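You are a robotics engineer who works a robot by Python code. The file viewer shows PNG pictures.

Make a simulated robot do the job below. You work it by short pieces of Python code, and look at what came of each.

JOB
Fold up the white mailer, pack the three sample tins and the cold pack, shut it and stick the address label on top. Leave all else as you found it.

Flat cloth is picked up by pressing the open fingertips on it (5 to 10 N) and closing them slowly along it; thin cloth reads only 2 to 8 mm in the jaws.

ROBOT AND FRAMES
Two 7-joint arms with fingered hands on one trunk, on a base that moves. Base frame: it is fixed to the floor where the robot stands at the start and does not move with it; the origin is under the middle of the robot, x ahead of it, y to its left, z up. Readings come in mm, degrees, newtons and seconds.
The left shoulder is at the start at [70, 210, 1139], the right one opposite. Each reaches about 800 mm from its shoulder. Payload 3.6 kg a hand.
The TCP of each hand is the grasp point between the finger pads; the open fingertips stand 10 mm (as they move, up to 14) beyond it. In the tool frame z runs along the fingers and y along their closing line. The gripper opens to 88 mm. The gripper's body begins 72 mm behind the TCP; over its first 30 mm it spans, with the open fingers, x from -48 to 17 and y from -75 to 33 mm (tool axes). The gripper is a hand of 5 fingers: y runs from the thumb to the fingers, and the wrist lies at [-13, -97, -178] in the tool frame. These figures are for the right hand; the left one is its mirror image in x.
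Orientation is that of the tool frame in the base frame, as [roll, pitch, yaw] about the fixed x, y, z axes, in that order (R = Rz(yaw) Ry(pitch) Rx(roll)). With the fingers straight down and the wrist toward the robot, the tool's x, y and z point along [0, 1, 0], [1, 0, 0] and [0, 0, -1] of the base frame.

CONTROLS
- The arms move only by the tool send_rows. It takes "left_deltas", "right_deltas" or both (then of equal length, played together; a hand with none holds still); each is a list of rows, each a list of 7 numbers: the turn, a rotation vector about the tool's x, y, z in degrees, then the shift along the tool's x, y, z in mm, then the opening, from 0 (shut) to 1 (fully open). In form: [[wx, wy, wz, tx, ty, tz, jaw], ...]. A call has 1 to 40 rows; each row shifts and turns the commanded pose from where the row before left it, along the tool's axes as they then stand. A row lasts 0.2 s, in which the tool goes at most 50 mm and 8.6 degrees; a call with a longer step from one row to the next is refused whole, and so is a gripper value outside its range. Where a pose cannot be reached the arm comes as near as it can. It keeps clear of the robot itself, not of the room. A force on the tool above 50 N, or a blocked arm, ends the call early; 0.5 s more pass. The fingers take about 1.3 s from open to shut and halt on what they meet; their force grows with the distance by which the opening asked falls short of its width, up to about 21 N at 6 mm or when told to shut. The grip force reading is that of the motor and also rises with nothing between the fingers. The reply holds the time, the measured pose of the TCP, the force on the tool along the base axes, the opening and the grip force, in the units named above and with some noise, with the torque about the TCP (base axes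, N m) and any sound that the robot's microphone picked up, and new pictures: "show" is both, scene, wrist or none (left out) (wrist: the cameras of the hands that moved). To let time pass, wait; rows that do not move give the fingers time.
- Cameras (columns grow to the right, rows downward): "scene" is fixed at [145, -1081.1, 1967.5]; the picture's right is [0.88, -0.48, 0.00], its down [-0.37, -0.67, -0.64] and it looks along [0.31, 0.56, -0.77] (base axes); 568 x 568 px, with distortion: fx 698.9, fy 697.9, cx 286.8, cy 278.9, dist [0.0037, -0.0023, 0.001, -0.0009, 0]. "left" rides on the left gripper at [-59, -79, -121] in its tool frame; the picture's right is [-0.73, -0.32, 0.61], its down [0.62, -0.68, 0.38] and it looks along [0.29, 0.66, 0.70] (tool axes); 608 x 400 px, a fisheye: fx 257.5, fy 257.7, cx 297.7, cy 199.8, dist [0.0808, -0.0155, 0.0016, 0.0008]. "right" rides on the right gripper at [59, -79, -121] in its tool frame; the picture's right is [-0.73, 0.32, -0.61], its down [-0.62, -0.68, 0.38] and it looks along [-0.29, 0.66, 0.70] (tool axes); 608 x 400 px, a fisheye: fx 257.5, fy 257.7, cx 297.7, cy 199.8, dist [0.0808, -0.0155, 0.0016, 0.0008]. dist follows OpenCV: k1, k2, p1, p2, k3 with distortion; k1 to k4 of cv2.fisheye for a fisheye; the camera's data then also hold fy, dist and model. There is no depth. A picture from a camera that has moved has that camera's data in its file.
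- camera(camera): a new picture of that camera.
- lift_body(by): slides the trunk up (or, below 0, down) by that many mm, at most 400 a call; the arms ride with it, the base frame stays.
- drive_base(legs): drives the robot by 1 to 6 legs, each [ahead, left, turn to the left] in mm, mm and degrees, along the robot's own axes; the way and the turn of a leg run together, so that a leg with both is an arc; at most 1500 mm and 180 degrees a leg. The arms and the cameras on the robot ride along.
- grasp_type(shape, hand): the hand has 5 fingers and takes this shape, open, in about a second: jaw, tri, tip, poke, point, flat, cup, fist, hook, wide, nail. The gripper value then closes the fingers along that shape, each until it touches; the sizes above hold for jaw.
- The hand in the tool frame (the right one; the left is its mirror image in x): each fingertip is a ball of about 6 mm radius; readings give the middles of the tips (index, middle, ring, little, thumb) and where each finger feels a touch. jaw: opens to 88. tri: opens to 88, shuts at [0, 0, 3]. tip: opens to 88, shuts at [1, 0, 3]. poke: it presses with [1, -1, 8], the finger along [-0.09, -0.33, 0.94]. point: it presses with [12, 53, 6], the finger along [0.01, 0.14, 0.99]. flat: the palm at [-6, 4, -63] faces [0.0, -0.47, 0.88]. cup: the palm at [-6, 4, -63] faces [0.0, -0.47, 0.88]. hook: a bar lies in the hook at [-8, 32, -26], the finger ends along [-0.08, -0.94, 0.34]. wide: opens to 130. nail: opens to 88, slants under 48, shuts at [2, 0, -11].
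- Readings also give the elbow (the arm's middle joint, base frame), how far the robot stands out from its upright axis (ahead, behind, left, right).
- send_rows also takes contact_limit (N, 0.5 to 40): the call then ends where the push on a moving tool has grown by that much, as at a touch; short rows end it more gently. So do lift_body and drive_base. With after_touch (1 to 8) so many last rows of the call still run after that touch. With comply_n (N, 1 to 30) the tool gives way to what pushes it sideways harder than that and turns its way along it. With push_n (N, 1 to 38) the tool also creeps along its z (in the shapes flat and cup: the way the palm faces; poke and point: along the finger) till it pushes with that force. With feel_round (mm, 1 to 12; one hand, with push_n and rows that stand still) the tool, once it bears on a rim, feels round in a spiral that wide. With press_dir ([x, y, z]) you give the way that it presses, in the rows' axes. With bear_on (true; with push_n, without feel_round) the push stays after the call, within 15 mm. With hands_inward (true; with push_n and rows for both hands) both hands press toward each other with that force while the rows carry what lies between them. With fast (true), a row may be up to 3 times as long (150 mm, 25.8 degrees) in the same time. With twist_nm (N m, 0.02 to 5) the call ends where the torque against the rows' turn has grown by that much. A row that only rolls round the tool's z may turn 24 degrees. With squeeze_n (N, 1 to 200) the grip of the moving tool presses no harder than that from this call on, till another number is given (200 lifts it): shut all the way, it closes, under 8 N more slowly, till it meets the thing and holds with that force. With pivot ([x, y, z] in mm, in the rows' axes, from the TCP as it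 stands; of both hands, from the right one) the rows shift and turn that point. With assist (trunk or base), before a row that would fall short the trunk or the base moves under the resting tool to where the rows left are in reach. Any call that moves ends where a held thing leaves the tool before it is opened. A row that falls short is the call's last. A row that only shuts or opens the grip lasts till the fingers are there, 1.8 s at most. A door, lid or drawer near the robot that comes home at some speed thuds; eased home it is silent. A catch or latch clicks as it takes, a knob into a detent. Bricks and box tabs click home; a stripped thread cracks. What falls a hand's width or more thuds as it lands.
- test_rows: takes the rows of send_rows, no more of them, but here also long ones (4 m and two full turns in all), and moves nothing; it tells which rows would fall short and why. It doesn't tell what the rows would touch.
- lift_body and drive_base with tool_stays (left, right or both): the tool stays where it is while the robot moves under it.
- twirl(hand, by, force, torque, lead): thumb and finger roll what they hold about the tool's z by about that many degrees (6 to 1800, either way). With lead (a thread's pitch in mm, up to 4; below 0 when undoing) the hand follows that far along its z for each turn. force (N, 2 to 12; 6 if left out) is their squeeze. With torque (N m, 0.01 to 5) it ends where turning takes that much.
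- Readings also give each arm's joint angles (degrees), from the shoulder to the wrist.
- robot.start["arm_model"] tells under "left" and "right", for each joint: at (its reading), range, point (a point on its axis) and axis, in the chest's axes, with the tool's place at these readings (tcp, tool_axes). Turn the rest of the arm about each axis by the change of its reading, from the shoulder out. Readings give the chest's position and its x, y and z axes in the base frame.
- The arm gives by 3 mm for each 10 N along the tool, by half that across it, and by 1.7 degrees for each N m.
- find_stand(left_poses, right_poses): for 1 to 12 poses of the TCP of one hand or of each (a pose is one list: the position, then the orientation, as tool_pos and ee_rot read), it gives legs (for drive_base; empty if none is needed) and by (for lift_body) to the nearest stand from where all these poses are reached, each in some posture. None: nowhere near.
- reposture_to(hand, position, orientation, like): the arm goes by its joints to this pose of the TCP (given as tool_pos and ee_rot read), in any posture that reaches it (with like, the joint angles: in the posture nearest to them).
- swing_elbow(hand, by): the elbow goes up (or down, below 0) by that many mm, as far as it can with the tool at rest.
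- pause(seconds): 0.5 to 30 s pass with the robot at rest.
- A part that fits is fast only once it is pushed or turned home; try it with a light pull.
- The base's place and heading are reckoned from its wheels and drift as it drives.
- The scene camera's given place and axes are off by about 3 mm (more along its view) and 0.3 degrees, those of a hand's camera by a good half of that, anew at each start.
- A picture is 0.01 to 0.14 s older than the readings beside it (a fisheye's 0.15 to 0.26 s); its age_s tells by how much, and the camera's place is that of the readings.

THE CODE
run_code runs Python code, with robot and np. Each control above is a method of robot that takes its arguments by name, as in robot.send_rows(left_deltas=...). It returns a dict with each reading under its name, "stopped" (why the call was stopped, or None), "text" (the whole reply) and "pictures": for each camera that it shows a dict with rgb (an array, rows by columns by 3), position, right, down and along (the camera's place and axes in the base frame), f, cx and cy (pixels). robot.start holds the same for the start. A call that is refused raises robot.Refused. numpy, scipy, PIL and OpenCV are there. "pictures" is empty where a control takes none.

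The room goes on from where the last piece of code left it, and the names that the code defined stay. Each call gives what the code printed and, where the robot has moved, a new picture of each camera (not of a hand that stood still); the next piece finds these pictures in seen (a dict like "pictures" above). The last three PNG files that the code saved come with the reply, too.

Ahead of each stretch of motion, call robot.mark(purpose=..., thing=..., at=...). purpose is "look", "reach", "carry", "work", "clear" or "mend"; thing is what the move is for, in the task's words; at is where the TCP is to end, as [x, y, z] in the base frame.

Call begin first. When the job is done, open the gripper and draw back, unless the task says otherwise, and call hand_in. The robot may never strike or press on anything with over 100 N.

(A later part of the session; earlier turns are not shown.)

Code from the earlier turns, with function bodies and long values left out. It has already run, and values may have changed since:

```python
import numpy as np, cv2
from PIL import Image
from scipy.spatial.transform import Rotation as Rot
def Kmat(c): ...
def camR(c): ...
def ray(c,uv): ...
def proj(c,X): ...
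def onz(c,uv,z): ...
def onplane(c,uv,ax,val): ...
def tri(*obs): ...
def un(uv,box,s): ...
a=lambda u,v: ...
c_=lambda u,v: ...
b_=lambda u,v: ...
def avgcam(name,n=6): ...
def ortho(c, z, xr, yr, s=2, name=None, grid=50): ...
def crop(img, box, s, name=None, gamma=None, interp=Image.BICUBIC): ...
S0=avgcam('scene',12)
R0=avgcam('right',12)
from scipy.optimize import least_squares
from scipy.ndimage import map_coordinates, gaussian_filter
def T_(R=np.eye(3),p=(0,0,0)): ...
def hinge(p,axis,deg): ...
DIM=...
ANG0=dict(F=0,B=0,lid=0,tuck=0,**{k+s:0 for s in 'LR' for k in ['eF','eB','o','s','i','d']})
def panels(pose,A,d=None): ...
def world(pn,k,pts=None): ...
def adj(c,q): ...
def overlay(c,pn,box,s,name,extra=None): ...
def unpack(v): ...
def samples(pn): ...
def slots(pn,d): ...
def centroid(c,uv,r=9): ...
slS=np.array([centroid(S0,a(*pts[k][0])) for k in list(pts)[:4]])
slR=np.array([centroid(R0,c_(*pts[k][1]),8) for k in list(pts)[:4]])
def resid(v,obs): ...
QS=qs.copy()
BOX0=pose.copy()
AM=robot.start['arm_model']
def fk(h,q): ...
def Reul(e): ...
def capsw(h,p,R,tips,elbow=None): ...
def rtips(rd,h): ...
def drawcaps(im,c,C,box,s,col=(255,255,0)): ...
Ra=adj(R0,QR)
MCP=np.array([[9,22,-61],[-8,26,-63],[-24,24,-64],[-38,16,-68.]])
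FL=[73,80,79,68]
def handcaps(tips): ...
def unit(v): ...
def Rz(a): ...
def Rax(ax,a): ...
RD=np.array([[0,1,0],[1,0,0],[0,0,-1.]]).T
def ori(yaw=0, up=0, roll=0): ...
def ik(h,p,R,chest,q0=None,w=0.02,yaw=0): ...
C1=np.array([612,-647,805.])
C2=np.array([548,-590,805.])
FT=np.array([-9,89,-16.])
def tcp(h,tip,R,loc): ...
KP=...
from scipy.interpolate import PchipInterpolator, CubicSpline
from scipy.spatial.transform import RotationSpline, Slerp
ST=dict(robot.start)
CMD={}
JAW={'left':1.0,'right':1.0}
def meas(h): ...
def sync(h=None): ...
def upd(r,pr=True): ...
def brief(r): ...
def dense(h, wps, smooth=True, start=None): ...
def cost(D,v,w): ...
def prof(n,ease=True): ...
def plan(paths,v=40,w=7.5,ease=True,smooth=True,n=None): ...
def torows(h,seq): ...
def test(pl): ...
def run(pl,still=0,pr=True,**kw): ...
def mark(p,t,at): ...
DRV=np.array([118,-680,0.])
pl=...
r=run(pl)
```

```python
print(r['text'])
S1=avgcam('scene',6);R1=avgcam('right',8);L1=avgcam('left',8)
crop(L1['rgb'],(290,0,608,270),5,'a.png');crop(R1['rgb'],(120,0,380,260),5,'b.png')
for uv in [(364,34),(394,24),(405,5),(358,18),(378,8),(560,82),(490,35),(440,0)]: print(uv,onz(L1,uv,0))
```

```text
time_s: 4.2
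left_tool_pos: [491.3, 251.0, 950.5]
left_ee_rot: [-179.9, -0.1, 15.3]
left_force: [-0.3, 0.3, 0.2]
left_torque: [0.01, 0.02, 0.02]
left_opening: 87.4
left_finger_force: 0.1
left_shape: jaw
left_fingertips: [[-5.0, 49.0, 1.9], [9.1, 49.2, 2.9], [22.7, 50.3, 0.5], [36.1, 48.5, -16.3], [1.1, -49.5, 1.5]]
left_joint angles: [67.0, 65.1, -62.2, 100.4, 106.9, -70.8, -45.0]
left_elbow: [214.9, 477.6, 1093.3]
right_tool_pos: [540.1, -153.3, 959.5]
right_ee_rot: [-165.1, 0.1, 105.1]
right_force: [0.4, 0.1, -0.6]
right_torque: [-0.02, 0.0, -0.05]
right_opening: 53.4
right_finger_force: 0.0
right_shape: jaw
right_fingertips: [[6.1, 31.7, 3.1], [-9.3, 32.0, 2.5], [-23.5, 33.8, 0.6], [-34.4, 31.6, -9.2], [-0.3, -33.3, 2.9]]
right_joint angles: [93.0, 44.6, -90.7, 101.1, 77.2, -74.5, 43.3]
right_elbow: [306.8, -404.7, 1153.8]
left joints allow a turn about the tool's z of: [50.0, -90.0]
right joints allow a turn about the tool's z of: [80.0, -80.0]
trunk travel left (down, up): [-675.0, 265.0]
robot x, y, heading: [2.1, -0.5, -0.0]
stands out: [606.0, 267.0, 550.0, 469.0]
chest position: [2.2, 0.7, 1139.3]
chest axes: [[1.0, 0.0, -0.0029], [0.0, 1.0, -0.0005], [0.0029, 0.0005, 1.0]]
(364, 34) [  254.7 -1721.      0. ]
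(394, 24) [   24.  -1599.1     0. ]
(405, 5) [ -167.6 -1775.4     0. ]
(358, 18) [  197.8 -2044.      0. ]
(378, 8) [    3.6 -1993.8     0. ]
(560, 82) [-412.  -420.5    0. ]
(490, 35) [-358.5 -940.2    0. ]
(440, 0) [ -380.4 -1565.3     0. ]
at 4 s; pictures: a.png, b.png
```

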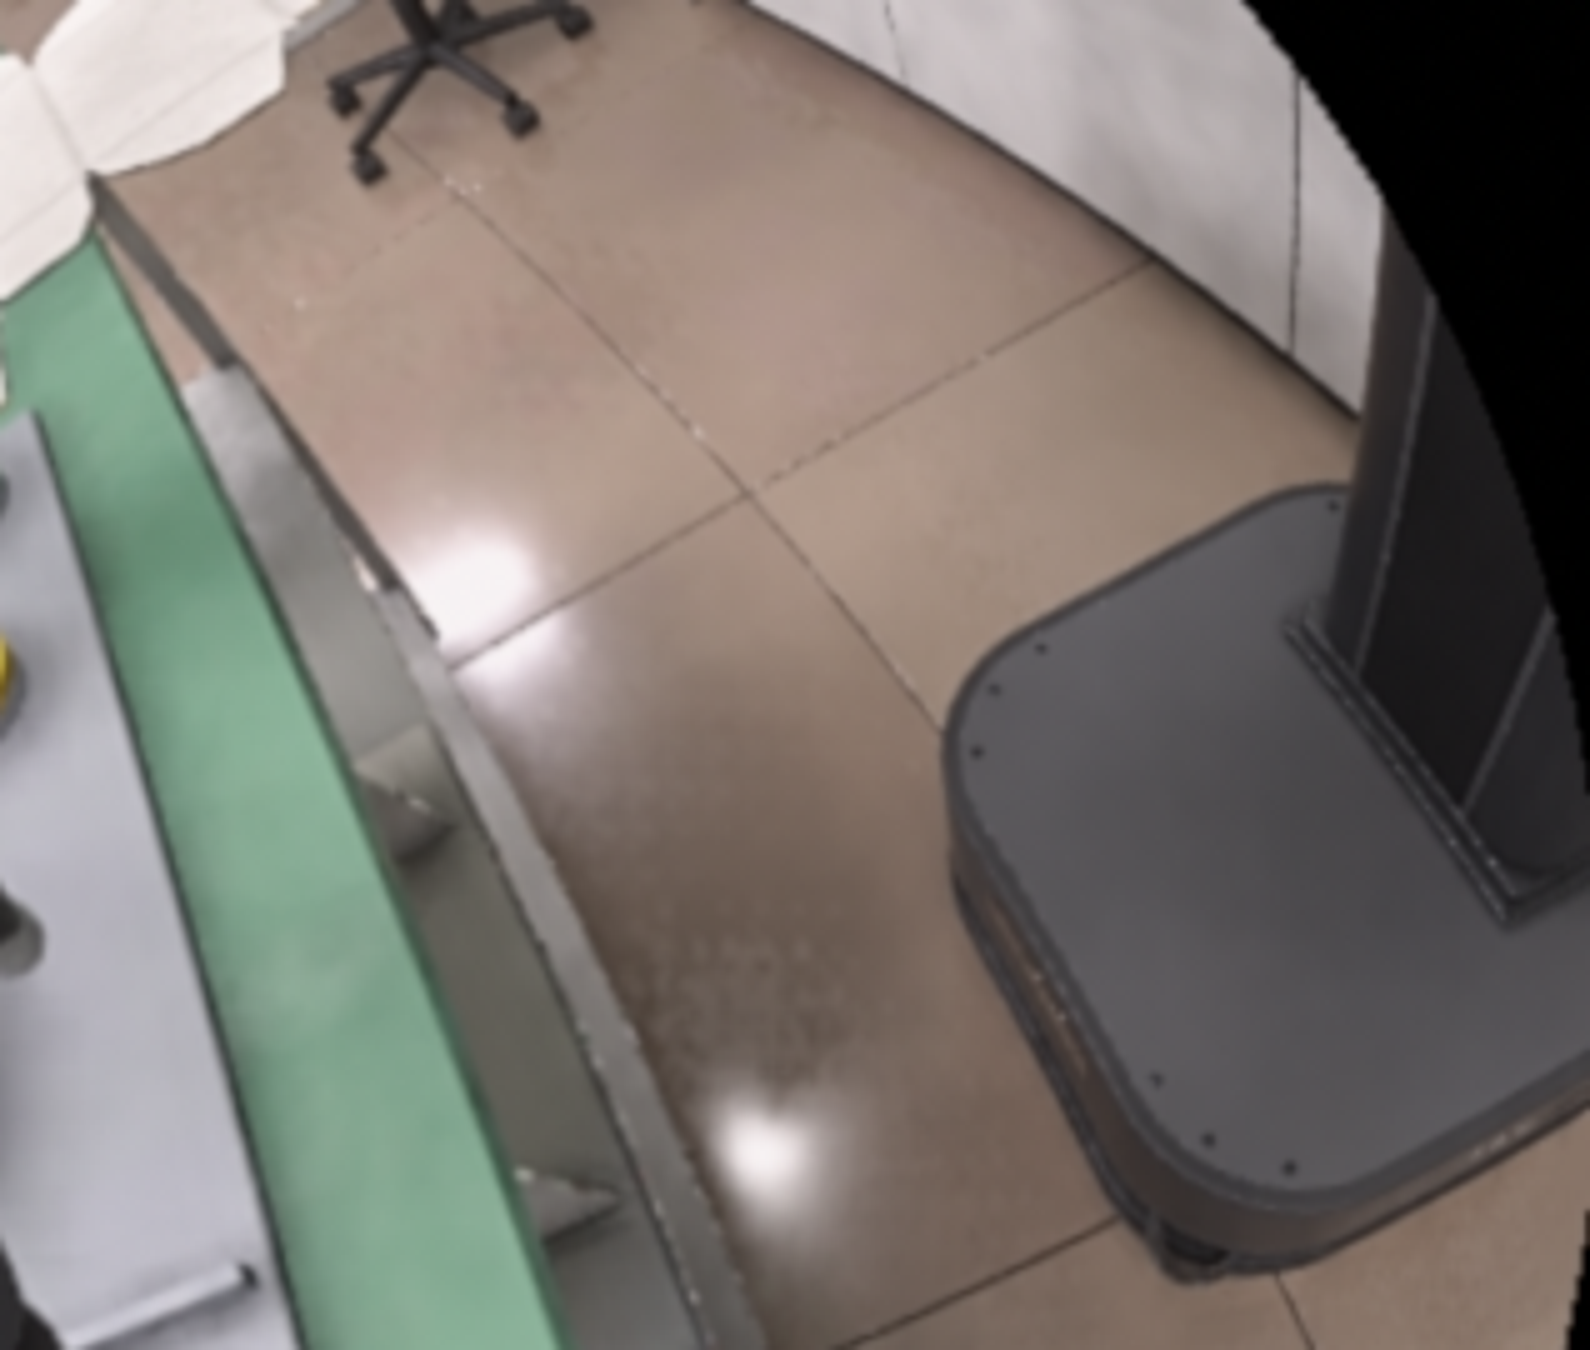

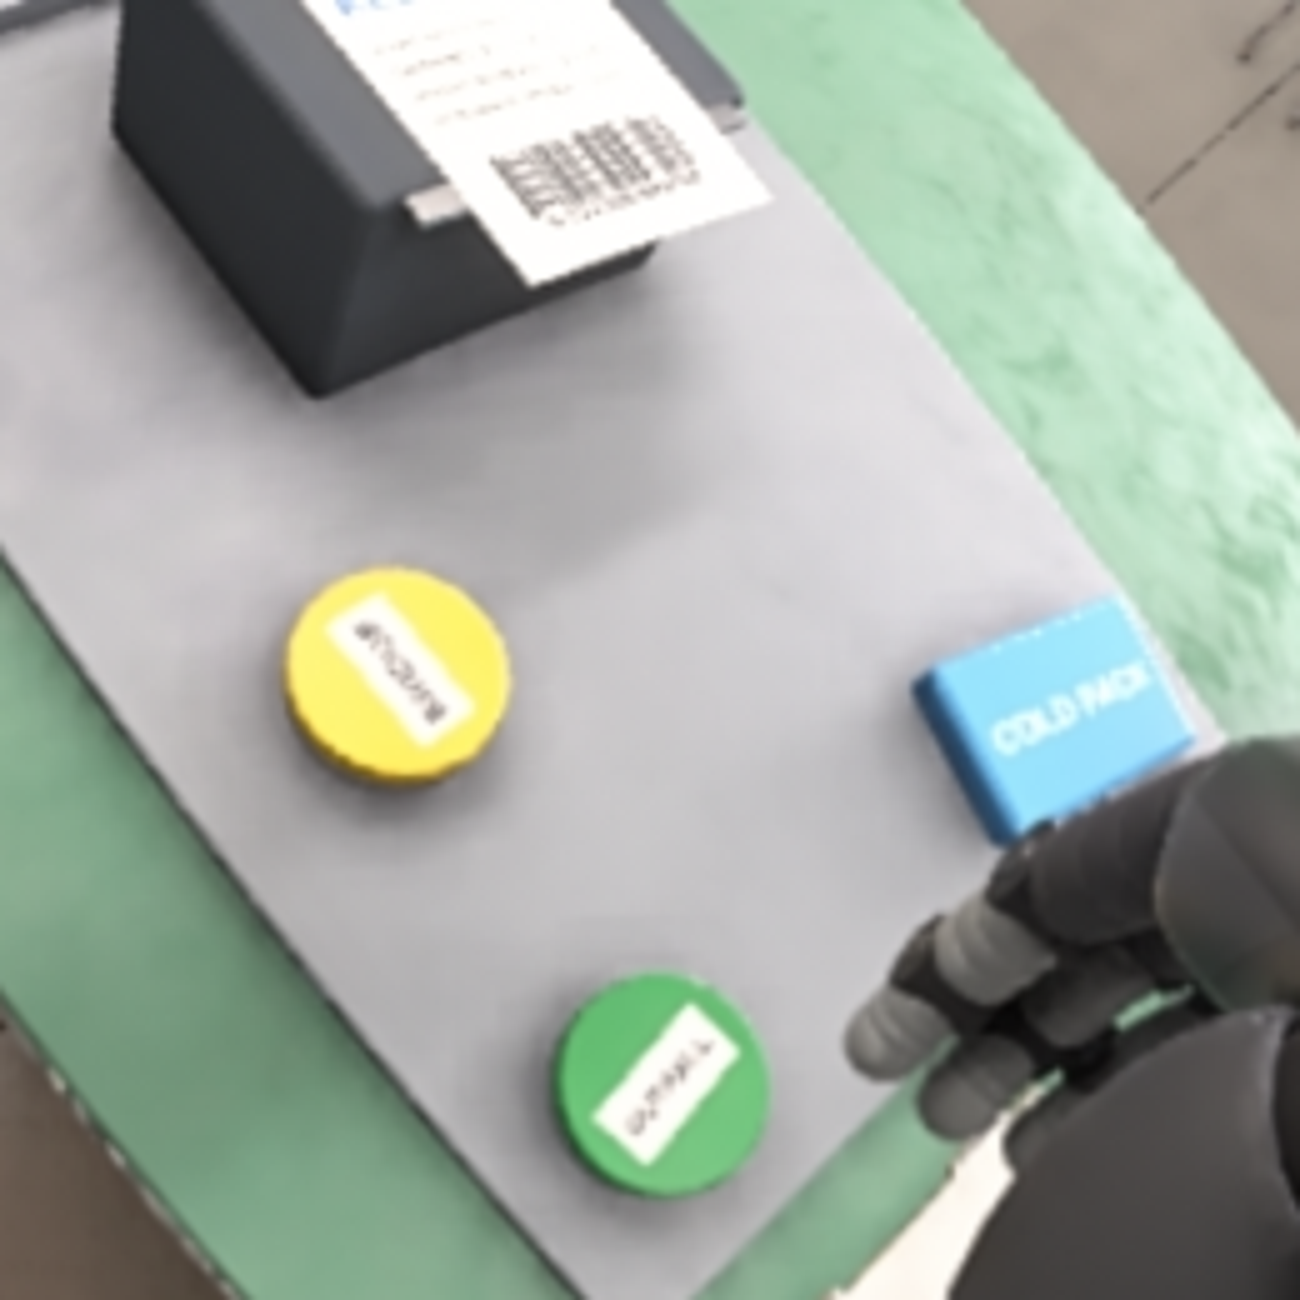

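```python
mark('reach','white mailer',[612,-430,950])
r=upd(robot.drive_base(legs=[[118,-680,0]]));sync()
print(r['text'])
```

```text
t 8.4 stopped: None []
  l [606.8, -429.3, 951.6] [-179.9, -0.2, 14.3] F [-0.1, -0.3, -0.1] T [0.01, 0.0, 0.04] op 87.4 0.0 q [ 67.  65. -62. 100. 107. -71. -45.]
  r [647.6, -834.7, 960.9] [-165.1, 0.1, 104.2] F [0.5, 0.8, 0.0] T [0.02, -0.01, -0.02] op 53.4 0.1 q [ 93.  45. -91. 101.  77. -74.  43.]
time_s: 8.4
left_tool_pos: [606.8, -429.3, 951.6]
left_ee_rot: [-179.9, -0.2, 14.3]
left_force: [-0.1, -0.3, -0.1]
left_torque: [0.01, 0.0, 0.04]
left_opening: 87.4
left_finger_force: 0.0
left_shape: jaw
left_fingertips: [[-5.0, 49.0, 1.9], [9.1, 49.2, 2.9], [22.7, 50.3, 0.5], [36.1, 48.5, -16.3], [1.1, -49.5, 1.5]]
left_joint angles: [67.1, 65.0, -62.2, 100.3, 106.9, -70.9, -45.0]
left_elbow: [334.6, -199.2, 1089.1]
right_tool_pos: [647.6, -834.7, 960.9]
right_ee_rot: [-165.1, 0.1, 104.2]
right_force: [0.5, 0.8, 0.0]
right_torque: [0.02, -0.01, -0.02]
right_opening: 53.4
right_finger_force: 0.1
right_shape: jaw
right_fingertips: [[6.1, 31.7, 3.1], [-9.3, 32.0, 2.5], [-23.5, 33.8, 0.6], [-34.4, 31.6, -9.2], [-0.3, -33.3, 2.9]]
right_joint angles: [93.0, 44.6, -90.7, 101.1, 77.2, -74.5, 43.2]
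right_elbow: [412.0, -1080.8, 1152.2]
trunk travel left (down, up): [-676.0, 264.0]
robot x, y, heading: [107.6, -671.3, -0.6]
stands out: [606.0, 267.0, 549.0, 470.0]
chest position: [113.9, -670.7, 1140.4]
chest axes: [[0.9999, -0.0161, -0.003], [0.0161, 0.9999, 0.0], [0.003, 0.0, 1.0]]
at 8 s; pictures: scene, right, left
```

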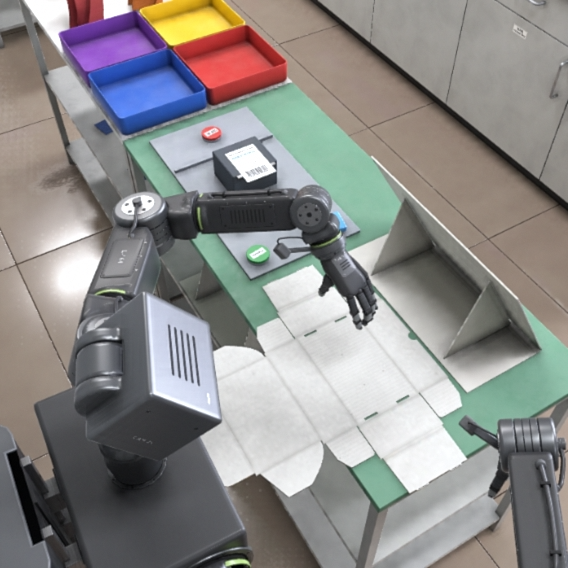

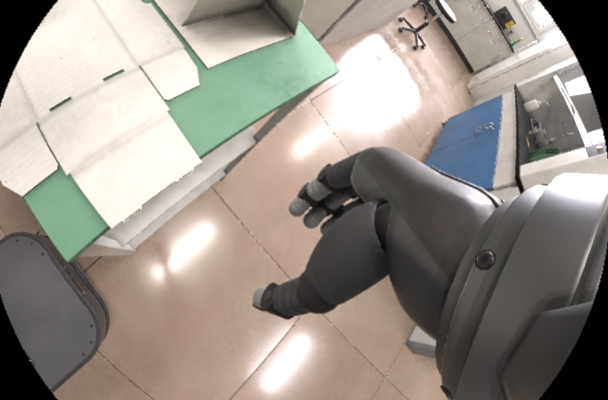

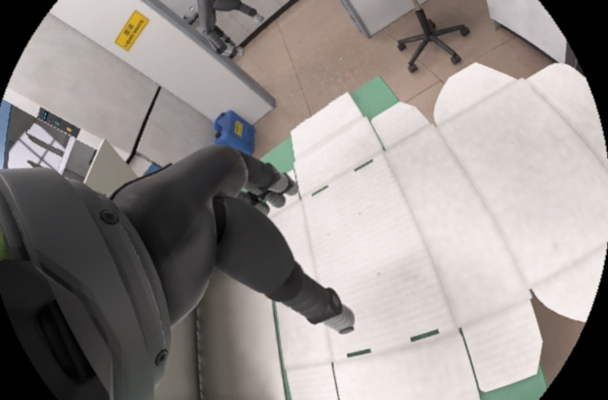

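```python
S2=avgcam('scene',6);R2=avgcam('right',8);L2=avgcam('left',8)
def adjh(c,q):
    # mount error given in the camera's own axes
    Rc=camR(c);return adj(c,np.r_[Rc@q[:3],Rc@q[3:6]])
def odo(c,o,piv=(600,-600,0)):
    # reading frame of a stand -> start frame
    c2=dict(c);R=Rz(o[2]);piv=np.array(piv,float)
    c2['position']=R@(np.array(c['position'])-piv)+piv+[o[0],o[1],0]
    for k in ('right','down','along'): c2[k]=R@np.array(c[k])
    return c2
def findedges(c,sm,rng=3,thr=3.5,white=190):
    im=c['rgb'][...,0].astype(float);p=proj(c,sm[:,0]);t=proj(c,sm[:,1])-p;n=np.c_[t[:,1],-t[:,0]];n/=np.linalg.norm(n,axis=1)[:,None]
    n*=np.sign(((p-proj(c,sm[:,2]))*n).sum(1))[:,None];ss=np.arange(-rng,rng+.01,0.1);idx=[];uv=[];H,Wd=im.shape
    from scipy.ndimage import spline_filter
    imf=spline_filter(im,3)
    for i in range(len(p)):
        if not(6<p[i,0]<Wd-6 and 6<p[i,1]<H-6): continue
        if c['model']=='fisheye' and np.hypot(p[i,0]-c['cx'],p[i,1]-c['cy'])>295: continue
        pr=map_coordinates(imf,[p[i,1]+ss*n[i,1],p[i,0]+ss*n[i,0]],order=3,prefilter=False);g=-np.gradient(pr);j=g.argmax()
        if g[j]>thr and 2<j<len(ss)-3 and pr[:j].max()>white: idx.append(i);uv.append(p[i]+ss[j]*n[i])
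    idx=np.array(idx,int);return idx,np.array(uv).reshape(-1,2),n[idx]
pn=panels(BOX0,ANG0)
overlay(L2,pn,(250,40,608,400),4,'a.png',slots(pn,DIM));overlay(R2,pn,(0,0,300,270),5,'b.png',slots(pn,DIM))
C=capsw('left',*meas('left'),rtips(ST,'left'))+capsw('right',*meas('right'),rtips(ST,'right'))
Image.fromarray(drawcaps(np.array(crop(S2['rgb'],(260,170,568,520),4)),adj(S2,QS),C,(260,170,568,520),4)).save('c.png')
```

```text
at 8 s; pictures: a.png, b.png, c.png
```

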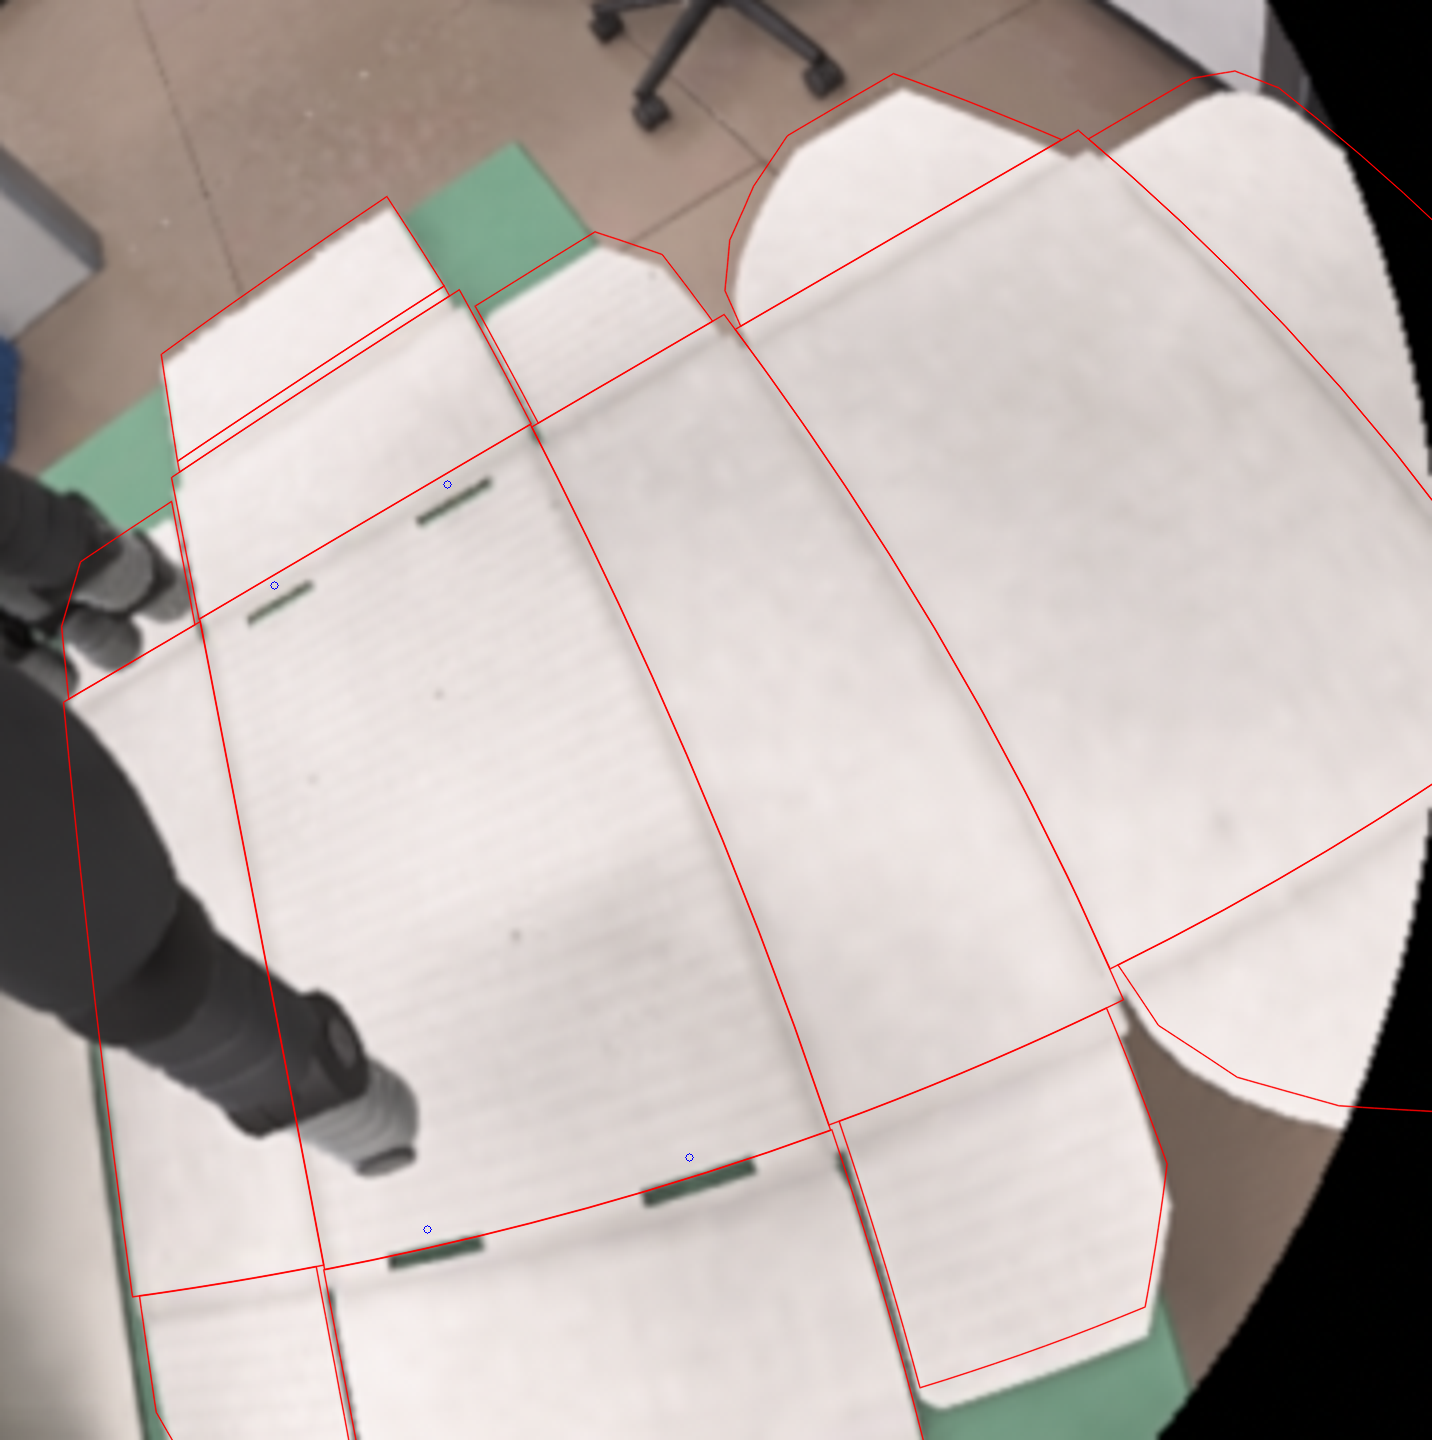

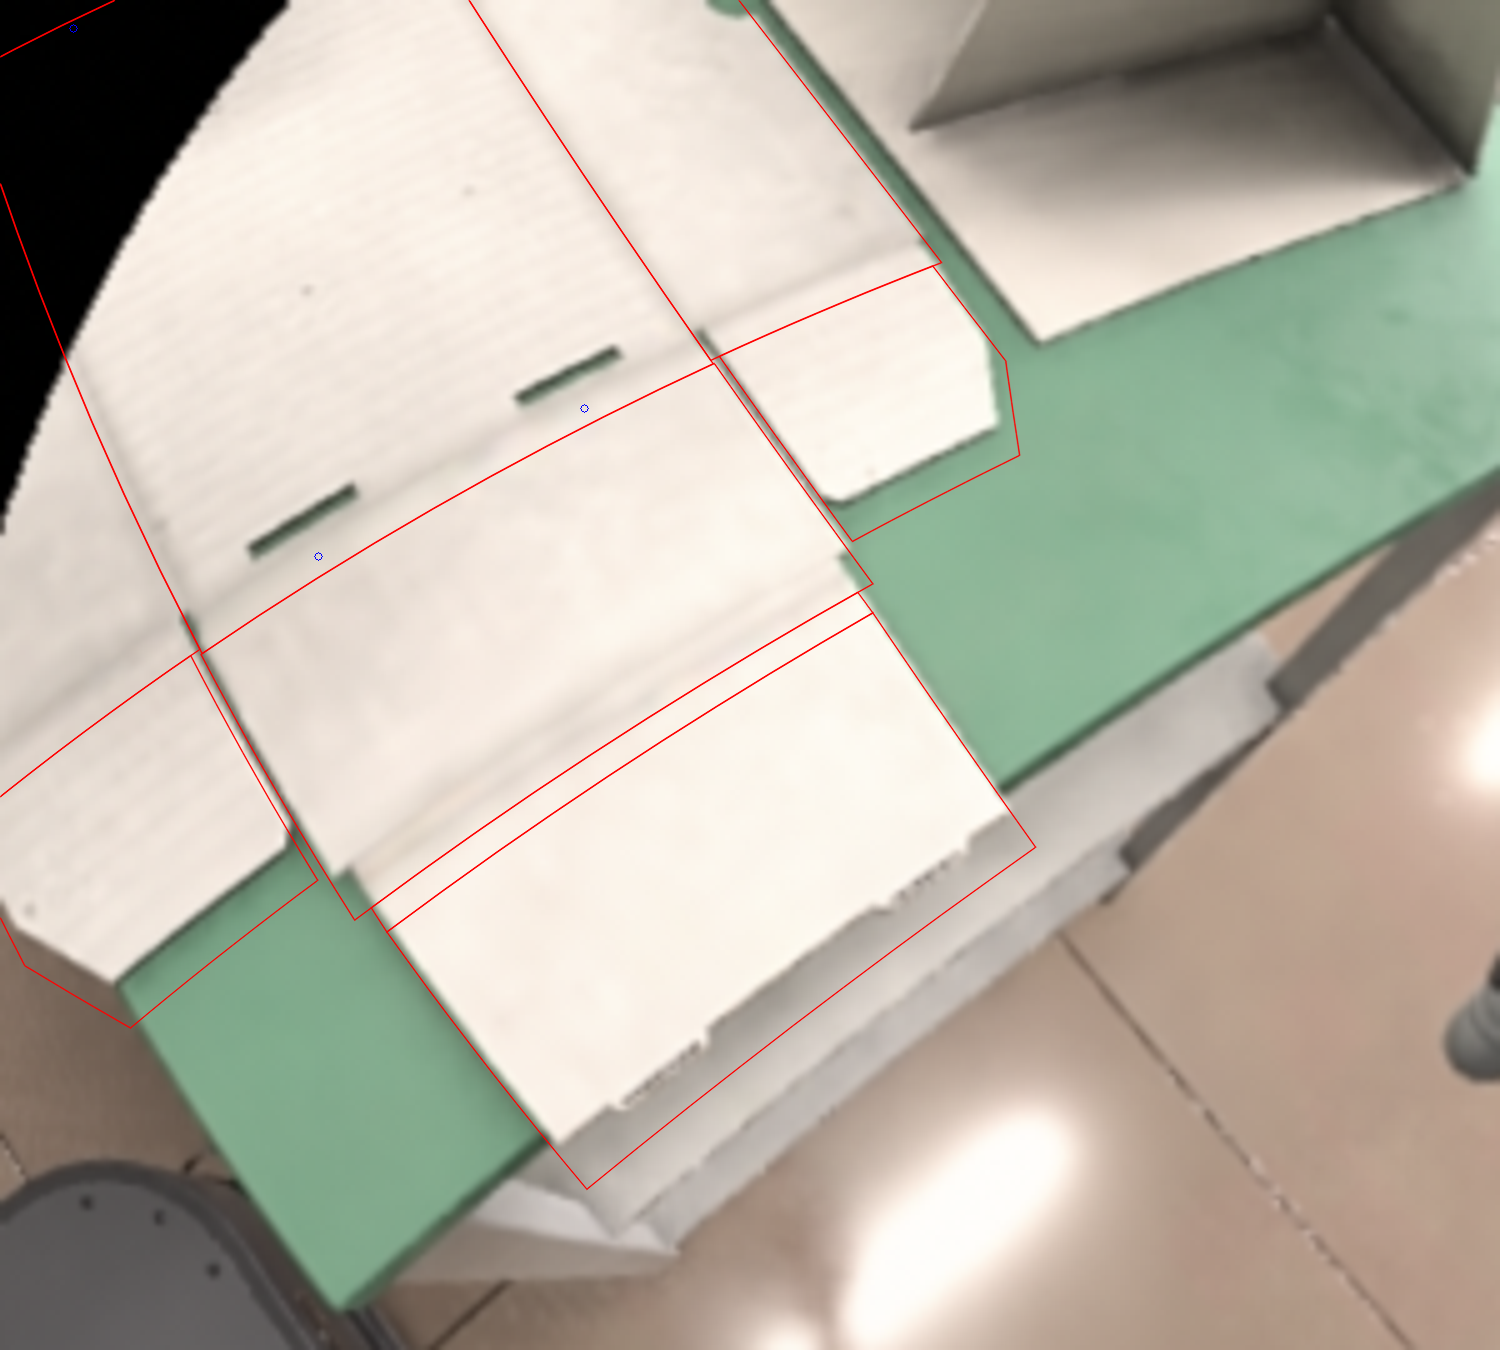

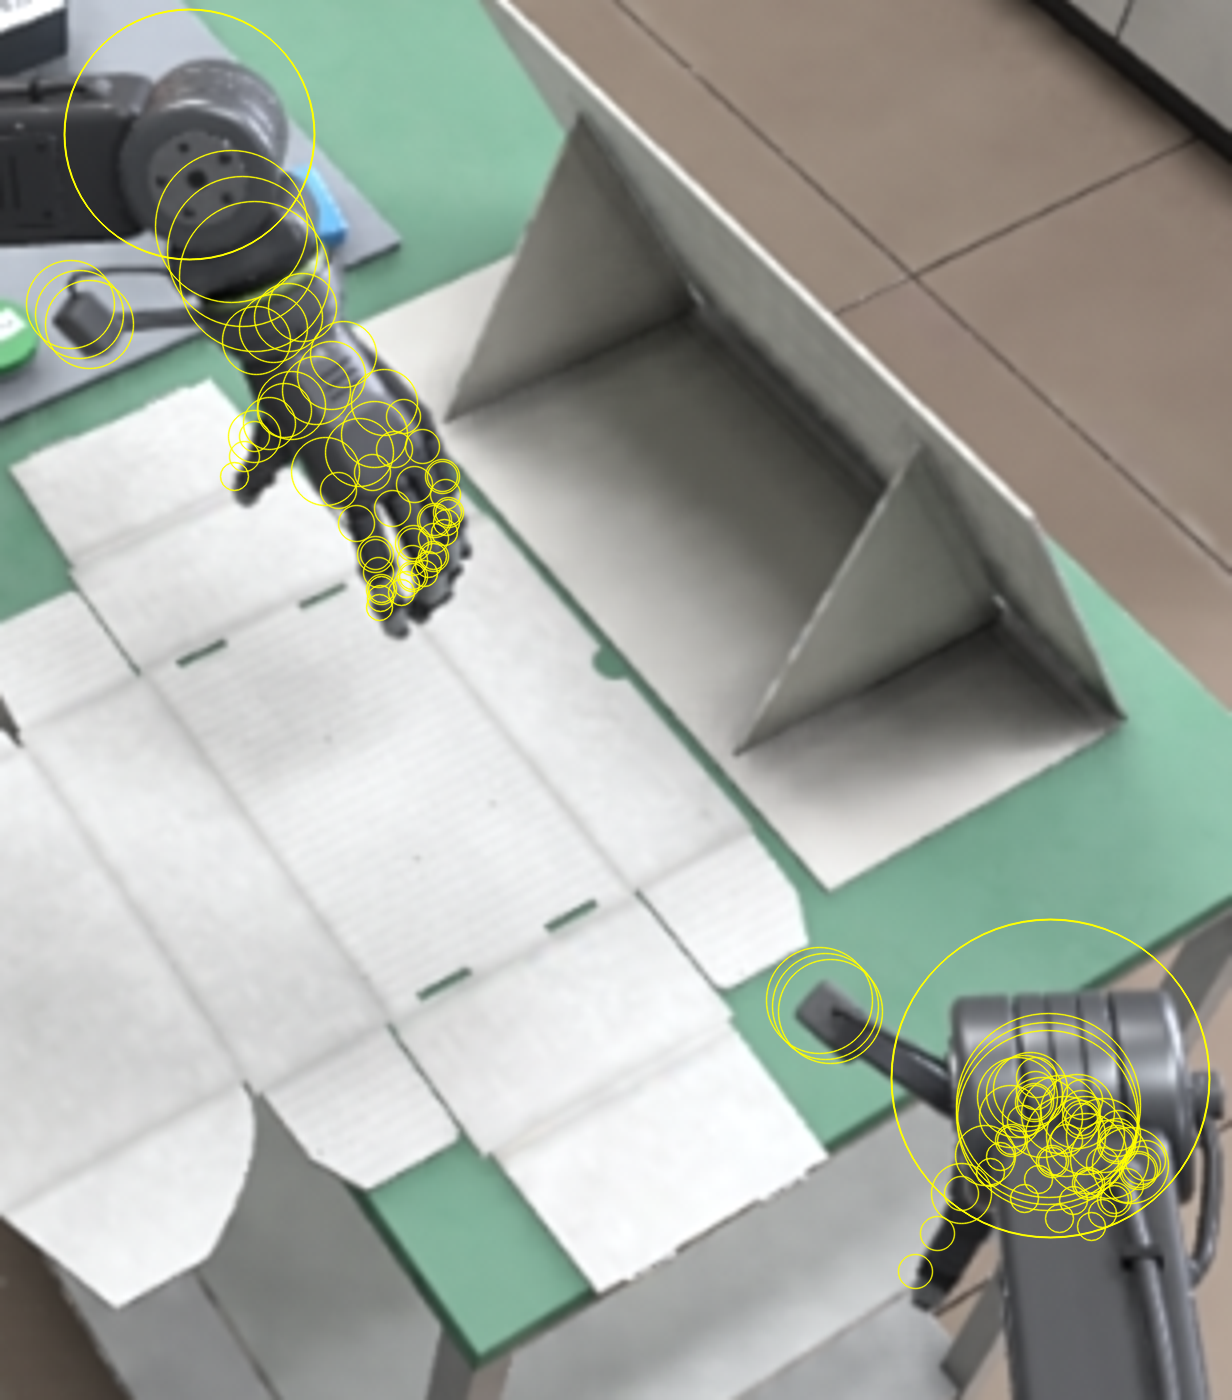

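```python
DIM0=dict(DIM)
dn=['W','D','Hf','Hb','Le','ec','e1','ecl','Si','Di0','Di1','Ll','Ld','Lt','Wt','sb']
views=[('s',S0,0),('r',R0,0),('r',R1,0),('l',L1,0),('r',R2,1),('l',L2,1)]
slL2=np.array([centroid(L2,un(p,(250,40),4),r_) for p,r_ in (((699,1182),19),((436,1253),17),((454,501),14),((280,603),13))])
slR2=np.array([centroid(R2,un(p,(0,0),5),r_) for p,r_ in (((303,521),17),((567,375),16))])
SLO={0:(slS,[0,1,2,3]),1:(slR,[0,1,2,3]),4:(slR2,[2,3]),5:(slL2,[0,1,2,3])}
def up2(v):
    d=dict(DIM0);d.update({k:DIM0[k]+x for k,x in zip(dn,v[4:20])});return v[:4],d,v[20:26],v[26:32],v[32:38],v[38:41],v[41:44],v[44:].reshape(-1,6)
def cams2(v):
    pose,d,qs,qr,ql,o,dil,pe=up2(v);out=[]
    for i,(k,c,stand) in enumerate(views):
        c=adj(c,qs) if k=='s' else adj(adjh(c,qr if k=='r' else ql),pe[i-1])
        out.append(odo(c,o) if stand else c)
    return out
def res2(v,obs):
    pose,d,qs,qr,ql,o,dil,pe=up2(v);pn=panels(pose,ANG0,d);sm=samples(pn);r=[]
    for i,c in enumerate(cams2(v)):
        if i in SLO: r+=list(((proj(c,slots(pn,d)[SLO[i][1]])-SLO[i][0])/0.2).ravel())
        if obs and len(obs[i][0]):
            idx,uv,n=obs[i];r+=list((((proj(c,sm[idx,0])-uv)*n).sum(1)+dil['srl'.index(views[i][0])])/0.5)
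    r+=list(v[4:20]/2)+list(qs[:3]/3.5)+list(qs[3:]/0.25)+list(qr[:3]/1.8)+list(qr[3:]/0.18)+list(ql[:3]/1.8)+list(ql[3:]/0.18)+list(o/[20,20,1])+list(dil/0.3)+list((pe/[.6,.6,.6,.08,.08,.08]).ravel())
    return np.array(r)
v=np.zeros(44+30);v[:4]=BOX0;v[20:26]=QS;v[38:41]=[0,-10,0];obs=None
for it in range(4):
    so=least_squares(res2,v,args=(obs,),loss='soft_l1',max_nfev=25);v=so.x
    pose,d,*_=up2(v);sm=samples(panels(pose,ANG0,d));obs=[findedges(c,sm,rng=3 if it<2 else 2) for c in cams2(v)]
pose,d,qs,qr,ql,o,dil,pe=up2(v)
np.set_printoptions(precision=2)
print(pose,{k:round(float(x),1) for k,x in d.items()},'\nqs',qs,'qr',qr,'ql',ql,'odo',o,dil,so.cost,[len(x[0]) for x in obs]);print(pe)
cs=cams2(v);pn=panels(pose,ANG0,d)
overlay(cs[5],pn,(250,40,608,400),4,'a.png',slots(pn,d));overlay(cs[4],pn,(0,0,300,270),5,'b.png',slots(pn,d))
```

```text
[ 626.14 -480.9   803.35    1.1 ] {'W': 113.8, 'D': 69.9, 'Hf': 71.2, 'Hb': 72.5, 'We': 112.0, 'Le': 64.6, 'e0': 2.5, 'e1': 68.1, 'ec': 53.6, 'ecl': 27.3, 'So': 75.0, 'Ds': 70.0, 'Sp': 6.5, 'Si': 70.3, 'Di0': 65.8, 'Di1': 63.1, 'Ll': 133.7, 'Wl': 104.5, 'Ld': 63.3, 'Lt': 66.1, 'Wt': 99.6, 'sb': 108.9, 'sa0': 22.0, 'sa1': 50.0} 
qs [ 3.92  2.49 -5.82  0.18  0.05 -0.07] qr [ 0.54  1.84  0.27 -0.09  0.07 -0.15] ql [-0.02  0.21 -2.2  -0.1   0.28  0.02] odo [ 2.45 -8.76 -0.03] [ 0.07 -0.03  0.07] 57.60413447860367 [152, 147, 15, 126, 54, 80]
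[[ 0.01  0.3   0.27 -0.01  0.02 -0.01]
 [ 0.34 -0.15 -0.26 -0.01 -0.08 -0.  ]
 [-0.5  -0.18 -0.04  0.03 -0.02 -0.04]
 [-0.39 -0.32 -0.02 -0.01  0.05  0.02]
 [ 0.4   0.31  0.14 -0.    0.04  0.03]]
at 8 s; pictures: a.png, b.png
```

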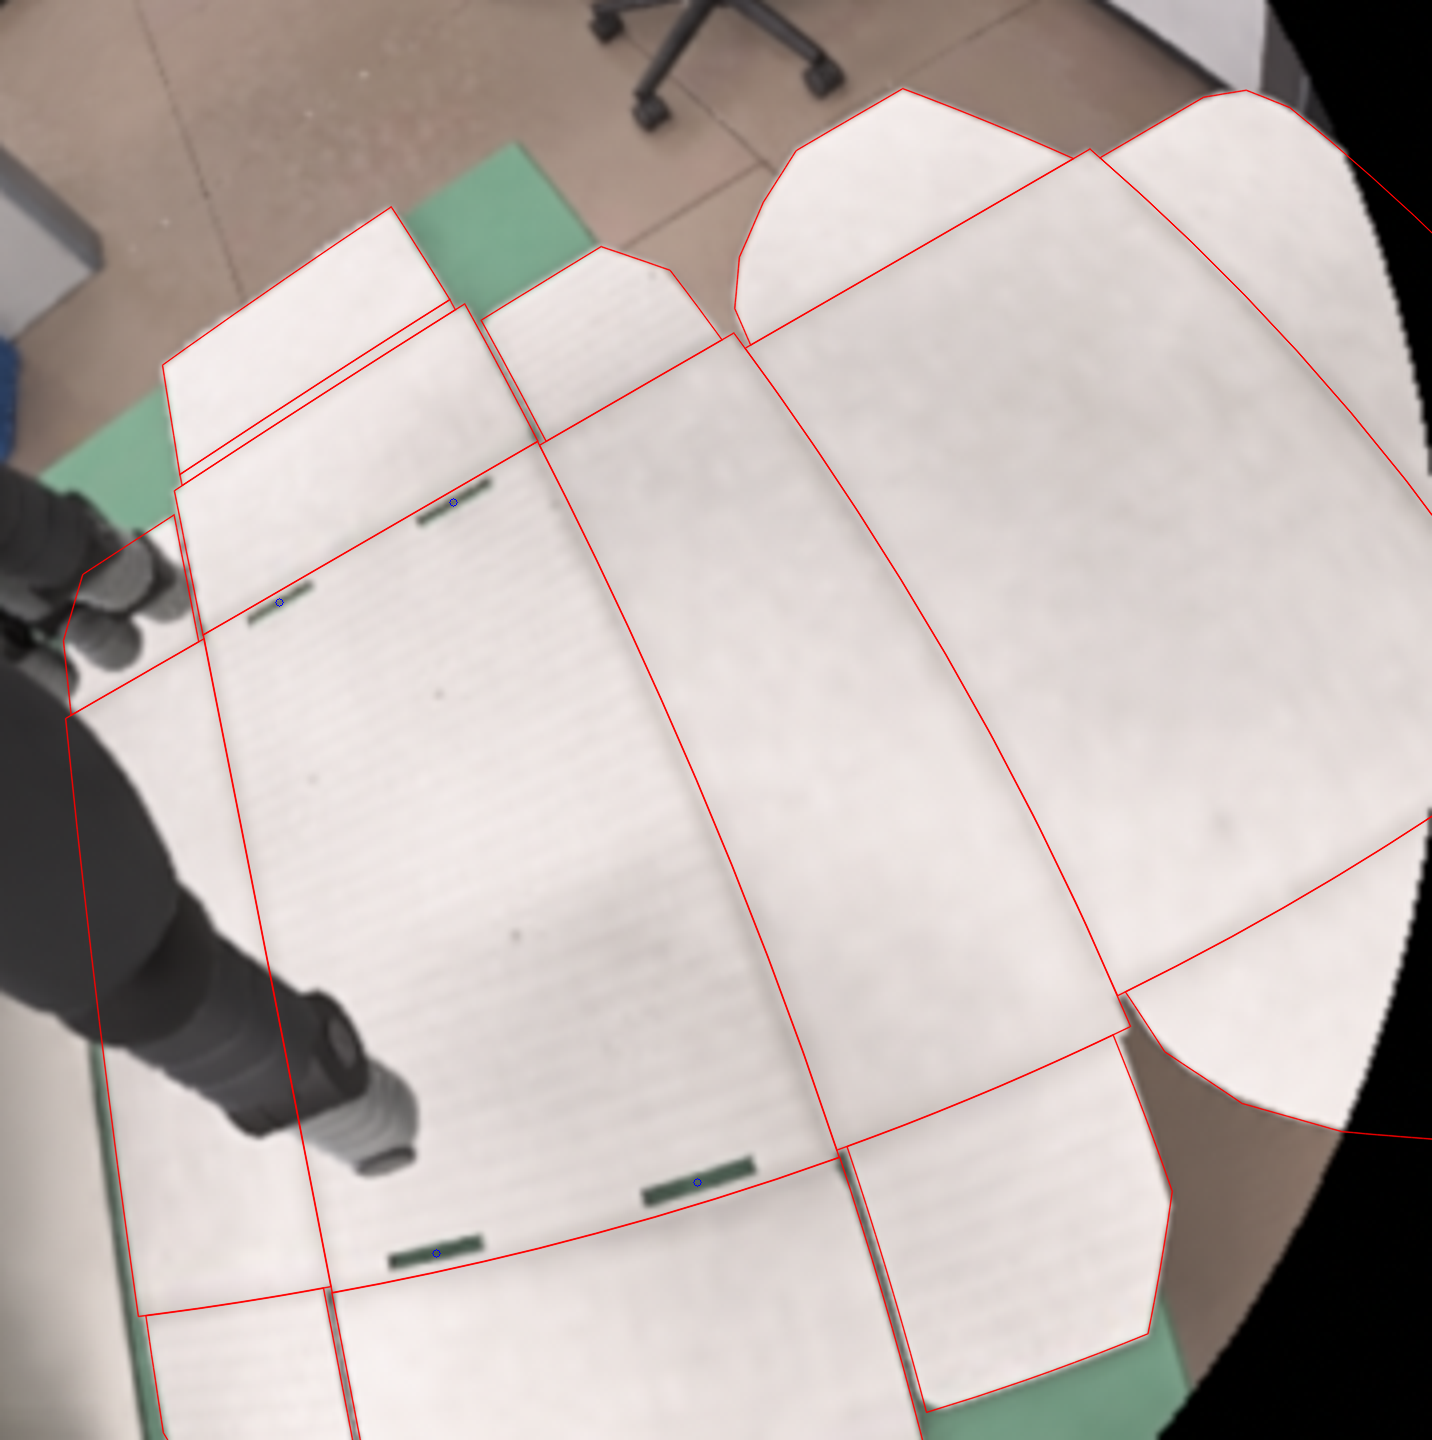

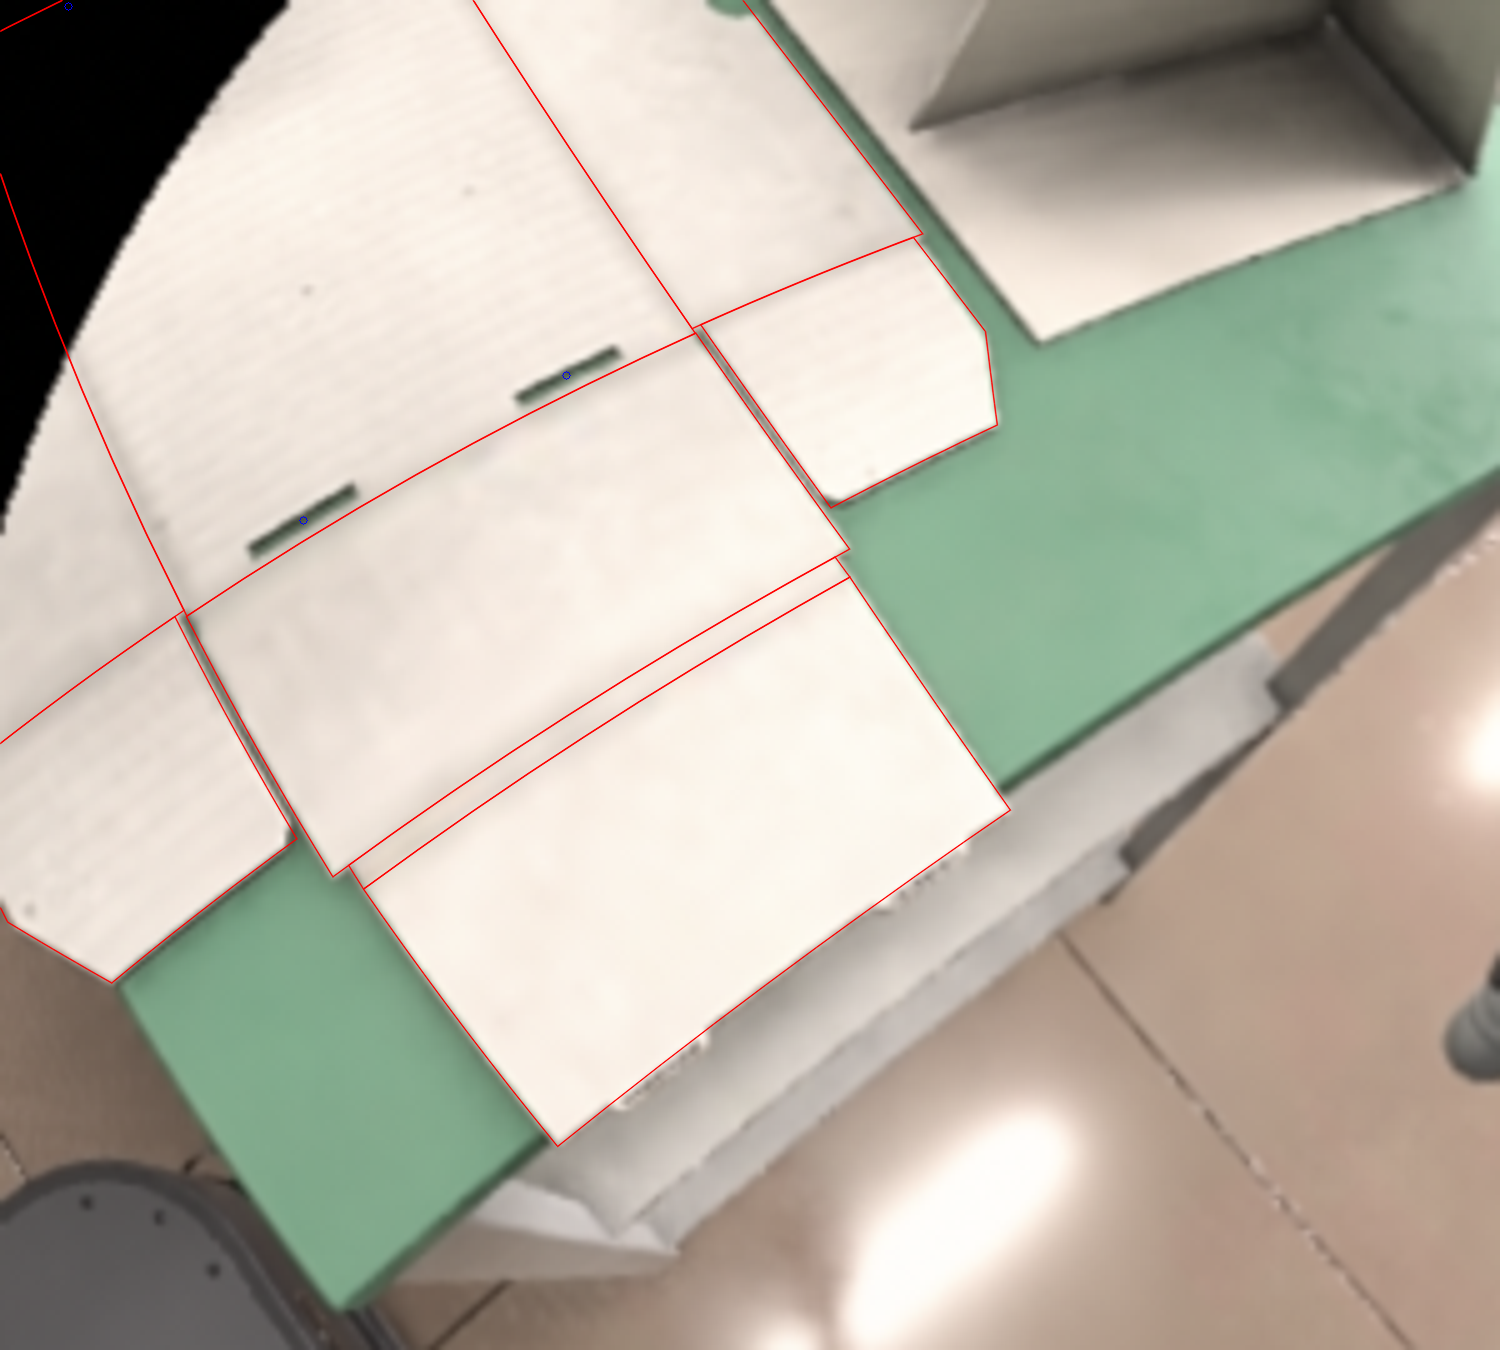

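```python
DIM.update({k:float(x) for k,x in d.items()});QS=qs.copy();QR=qr.copy();QL=ql.copy();ODO=o.copy();BOX0=pose.copy()
np.set_printoptions(precision=1)
def invodo(c,o,piv=(600,-600,0)):
    c2=dict(c);R=Rz(-o[2]);piv=np.array(piv,float)
    c2['position']=R@(np.array(c['position'])-piv-[o[0],o[1],0])+piv
    for k in ('right','down','along'): c2[k]=R@np.array(c[k])
    return c2
def toread(X,o=None,piv=(600,-600,0)):
    o=ODO if o is None else o; return Rz(-o[2])@(np.array(X,float)-piv-[o[0],o[1],0])+piv
def cal(name,c): return invodo(adj(c,QS),ODO) if name=='scene' else adjh(c,QR if name=='right' else QL)
def look(n=4,names=('scene','right','left')):
    global VS
    VS={k:cal(k,avgcam(k,n)) for k in names};return VS
BOX=np.r_[toread(BOX0[:3]),BOX0[3]-ODO[2]];A=dict(ANG0);print(BOX)
def B(*v):
    v=v[0] if len(v)==1 else v
    return BOX[:3]+Rz(BOX[3])@np.array(v,float)
def toB(X): return (np.array(X,float)-BOX[:3])@Rz(BOX[3])
def oB(yaw=0,up=0,roll=0): return ori(yaw+BOX[3],up,roll)
Rc=cal('right',R2);Lc=cal('left',L2)
for uv in [(340,1296),(545,1133),(1003,785),(1495,462),(122,988)]: X=onz(Rc,un(uv,(0,0),5),801.8);print(X,toB(X))
for uv in [(514,143),(1190,1392)]: X=onz(Lc,un(uv,(250,40),4),801.8);print('L',X,toB(X))
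mark('reach','white mailer',B(-18,30,9))
pl=plan({'left':[(B(-18,30,16),oB(-88))]},v=35);test(pl)
r=run(pl)
```

```text
[ 623.6 -472.1  803.4    1.1]
[ 510.3 -734.2  801.8] [-118.5 -259.8   -1.6]
[ 565.9 -734.5  801.8] [ -62.9 -261.2   -1.6]
[ 695.4 -729.8  801.8] [  66.7 -259.1   -1.6]
[ 889.7 -720.3  801.8] [ 261.1 -253.4   -1.6]
[ 505.5 -652.6  801.8] [-121.7 -178.1   -1.6]
L [ 507.4 -732.1  801.8] [-121.3 -257.6   -1.6]
L [ 490.5 -281.7  801.8] [-129.3  193.    -1.6]
test 5 rows: every row is in reach
left fingertips at the last pose, as now bent (base frame): [[603.0, -491.0, 817.0], [617.0, -491.0, 816.0], [631.0, -491.0, 819.0], [643.0, -488.0, 835.0], [602.0, -392.0, 818.0]]
t 10.0 stopped: None ["left joints allow a turn about the tool's z of: [70.0, -110.0]"]
  l [603.4, -441.9, 817.2] [180.0, -0.3, 3.3] F [0.3, 0.0, 0.2] T [-0.02, 0.0, -0.02] op 87.4 0.0 q [ 54.  57. -65.  90. 104. -64. -66.]
  r [647.4, -834.4, 961.1] [-165.1, 0.1, 104.2] F [0.8, -0.7, -0.1] T [-0.01, 0.01, 0.01] op 53.4 0.0 q [ 93.  45. -91. 101.  77. -74.  43.]
   err left [-1.6  0.6 -2.2] 0.3 deg
at 10 s; pictures: scene, left
```

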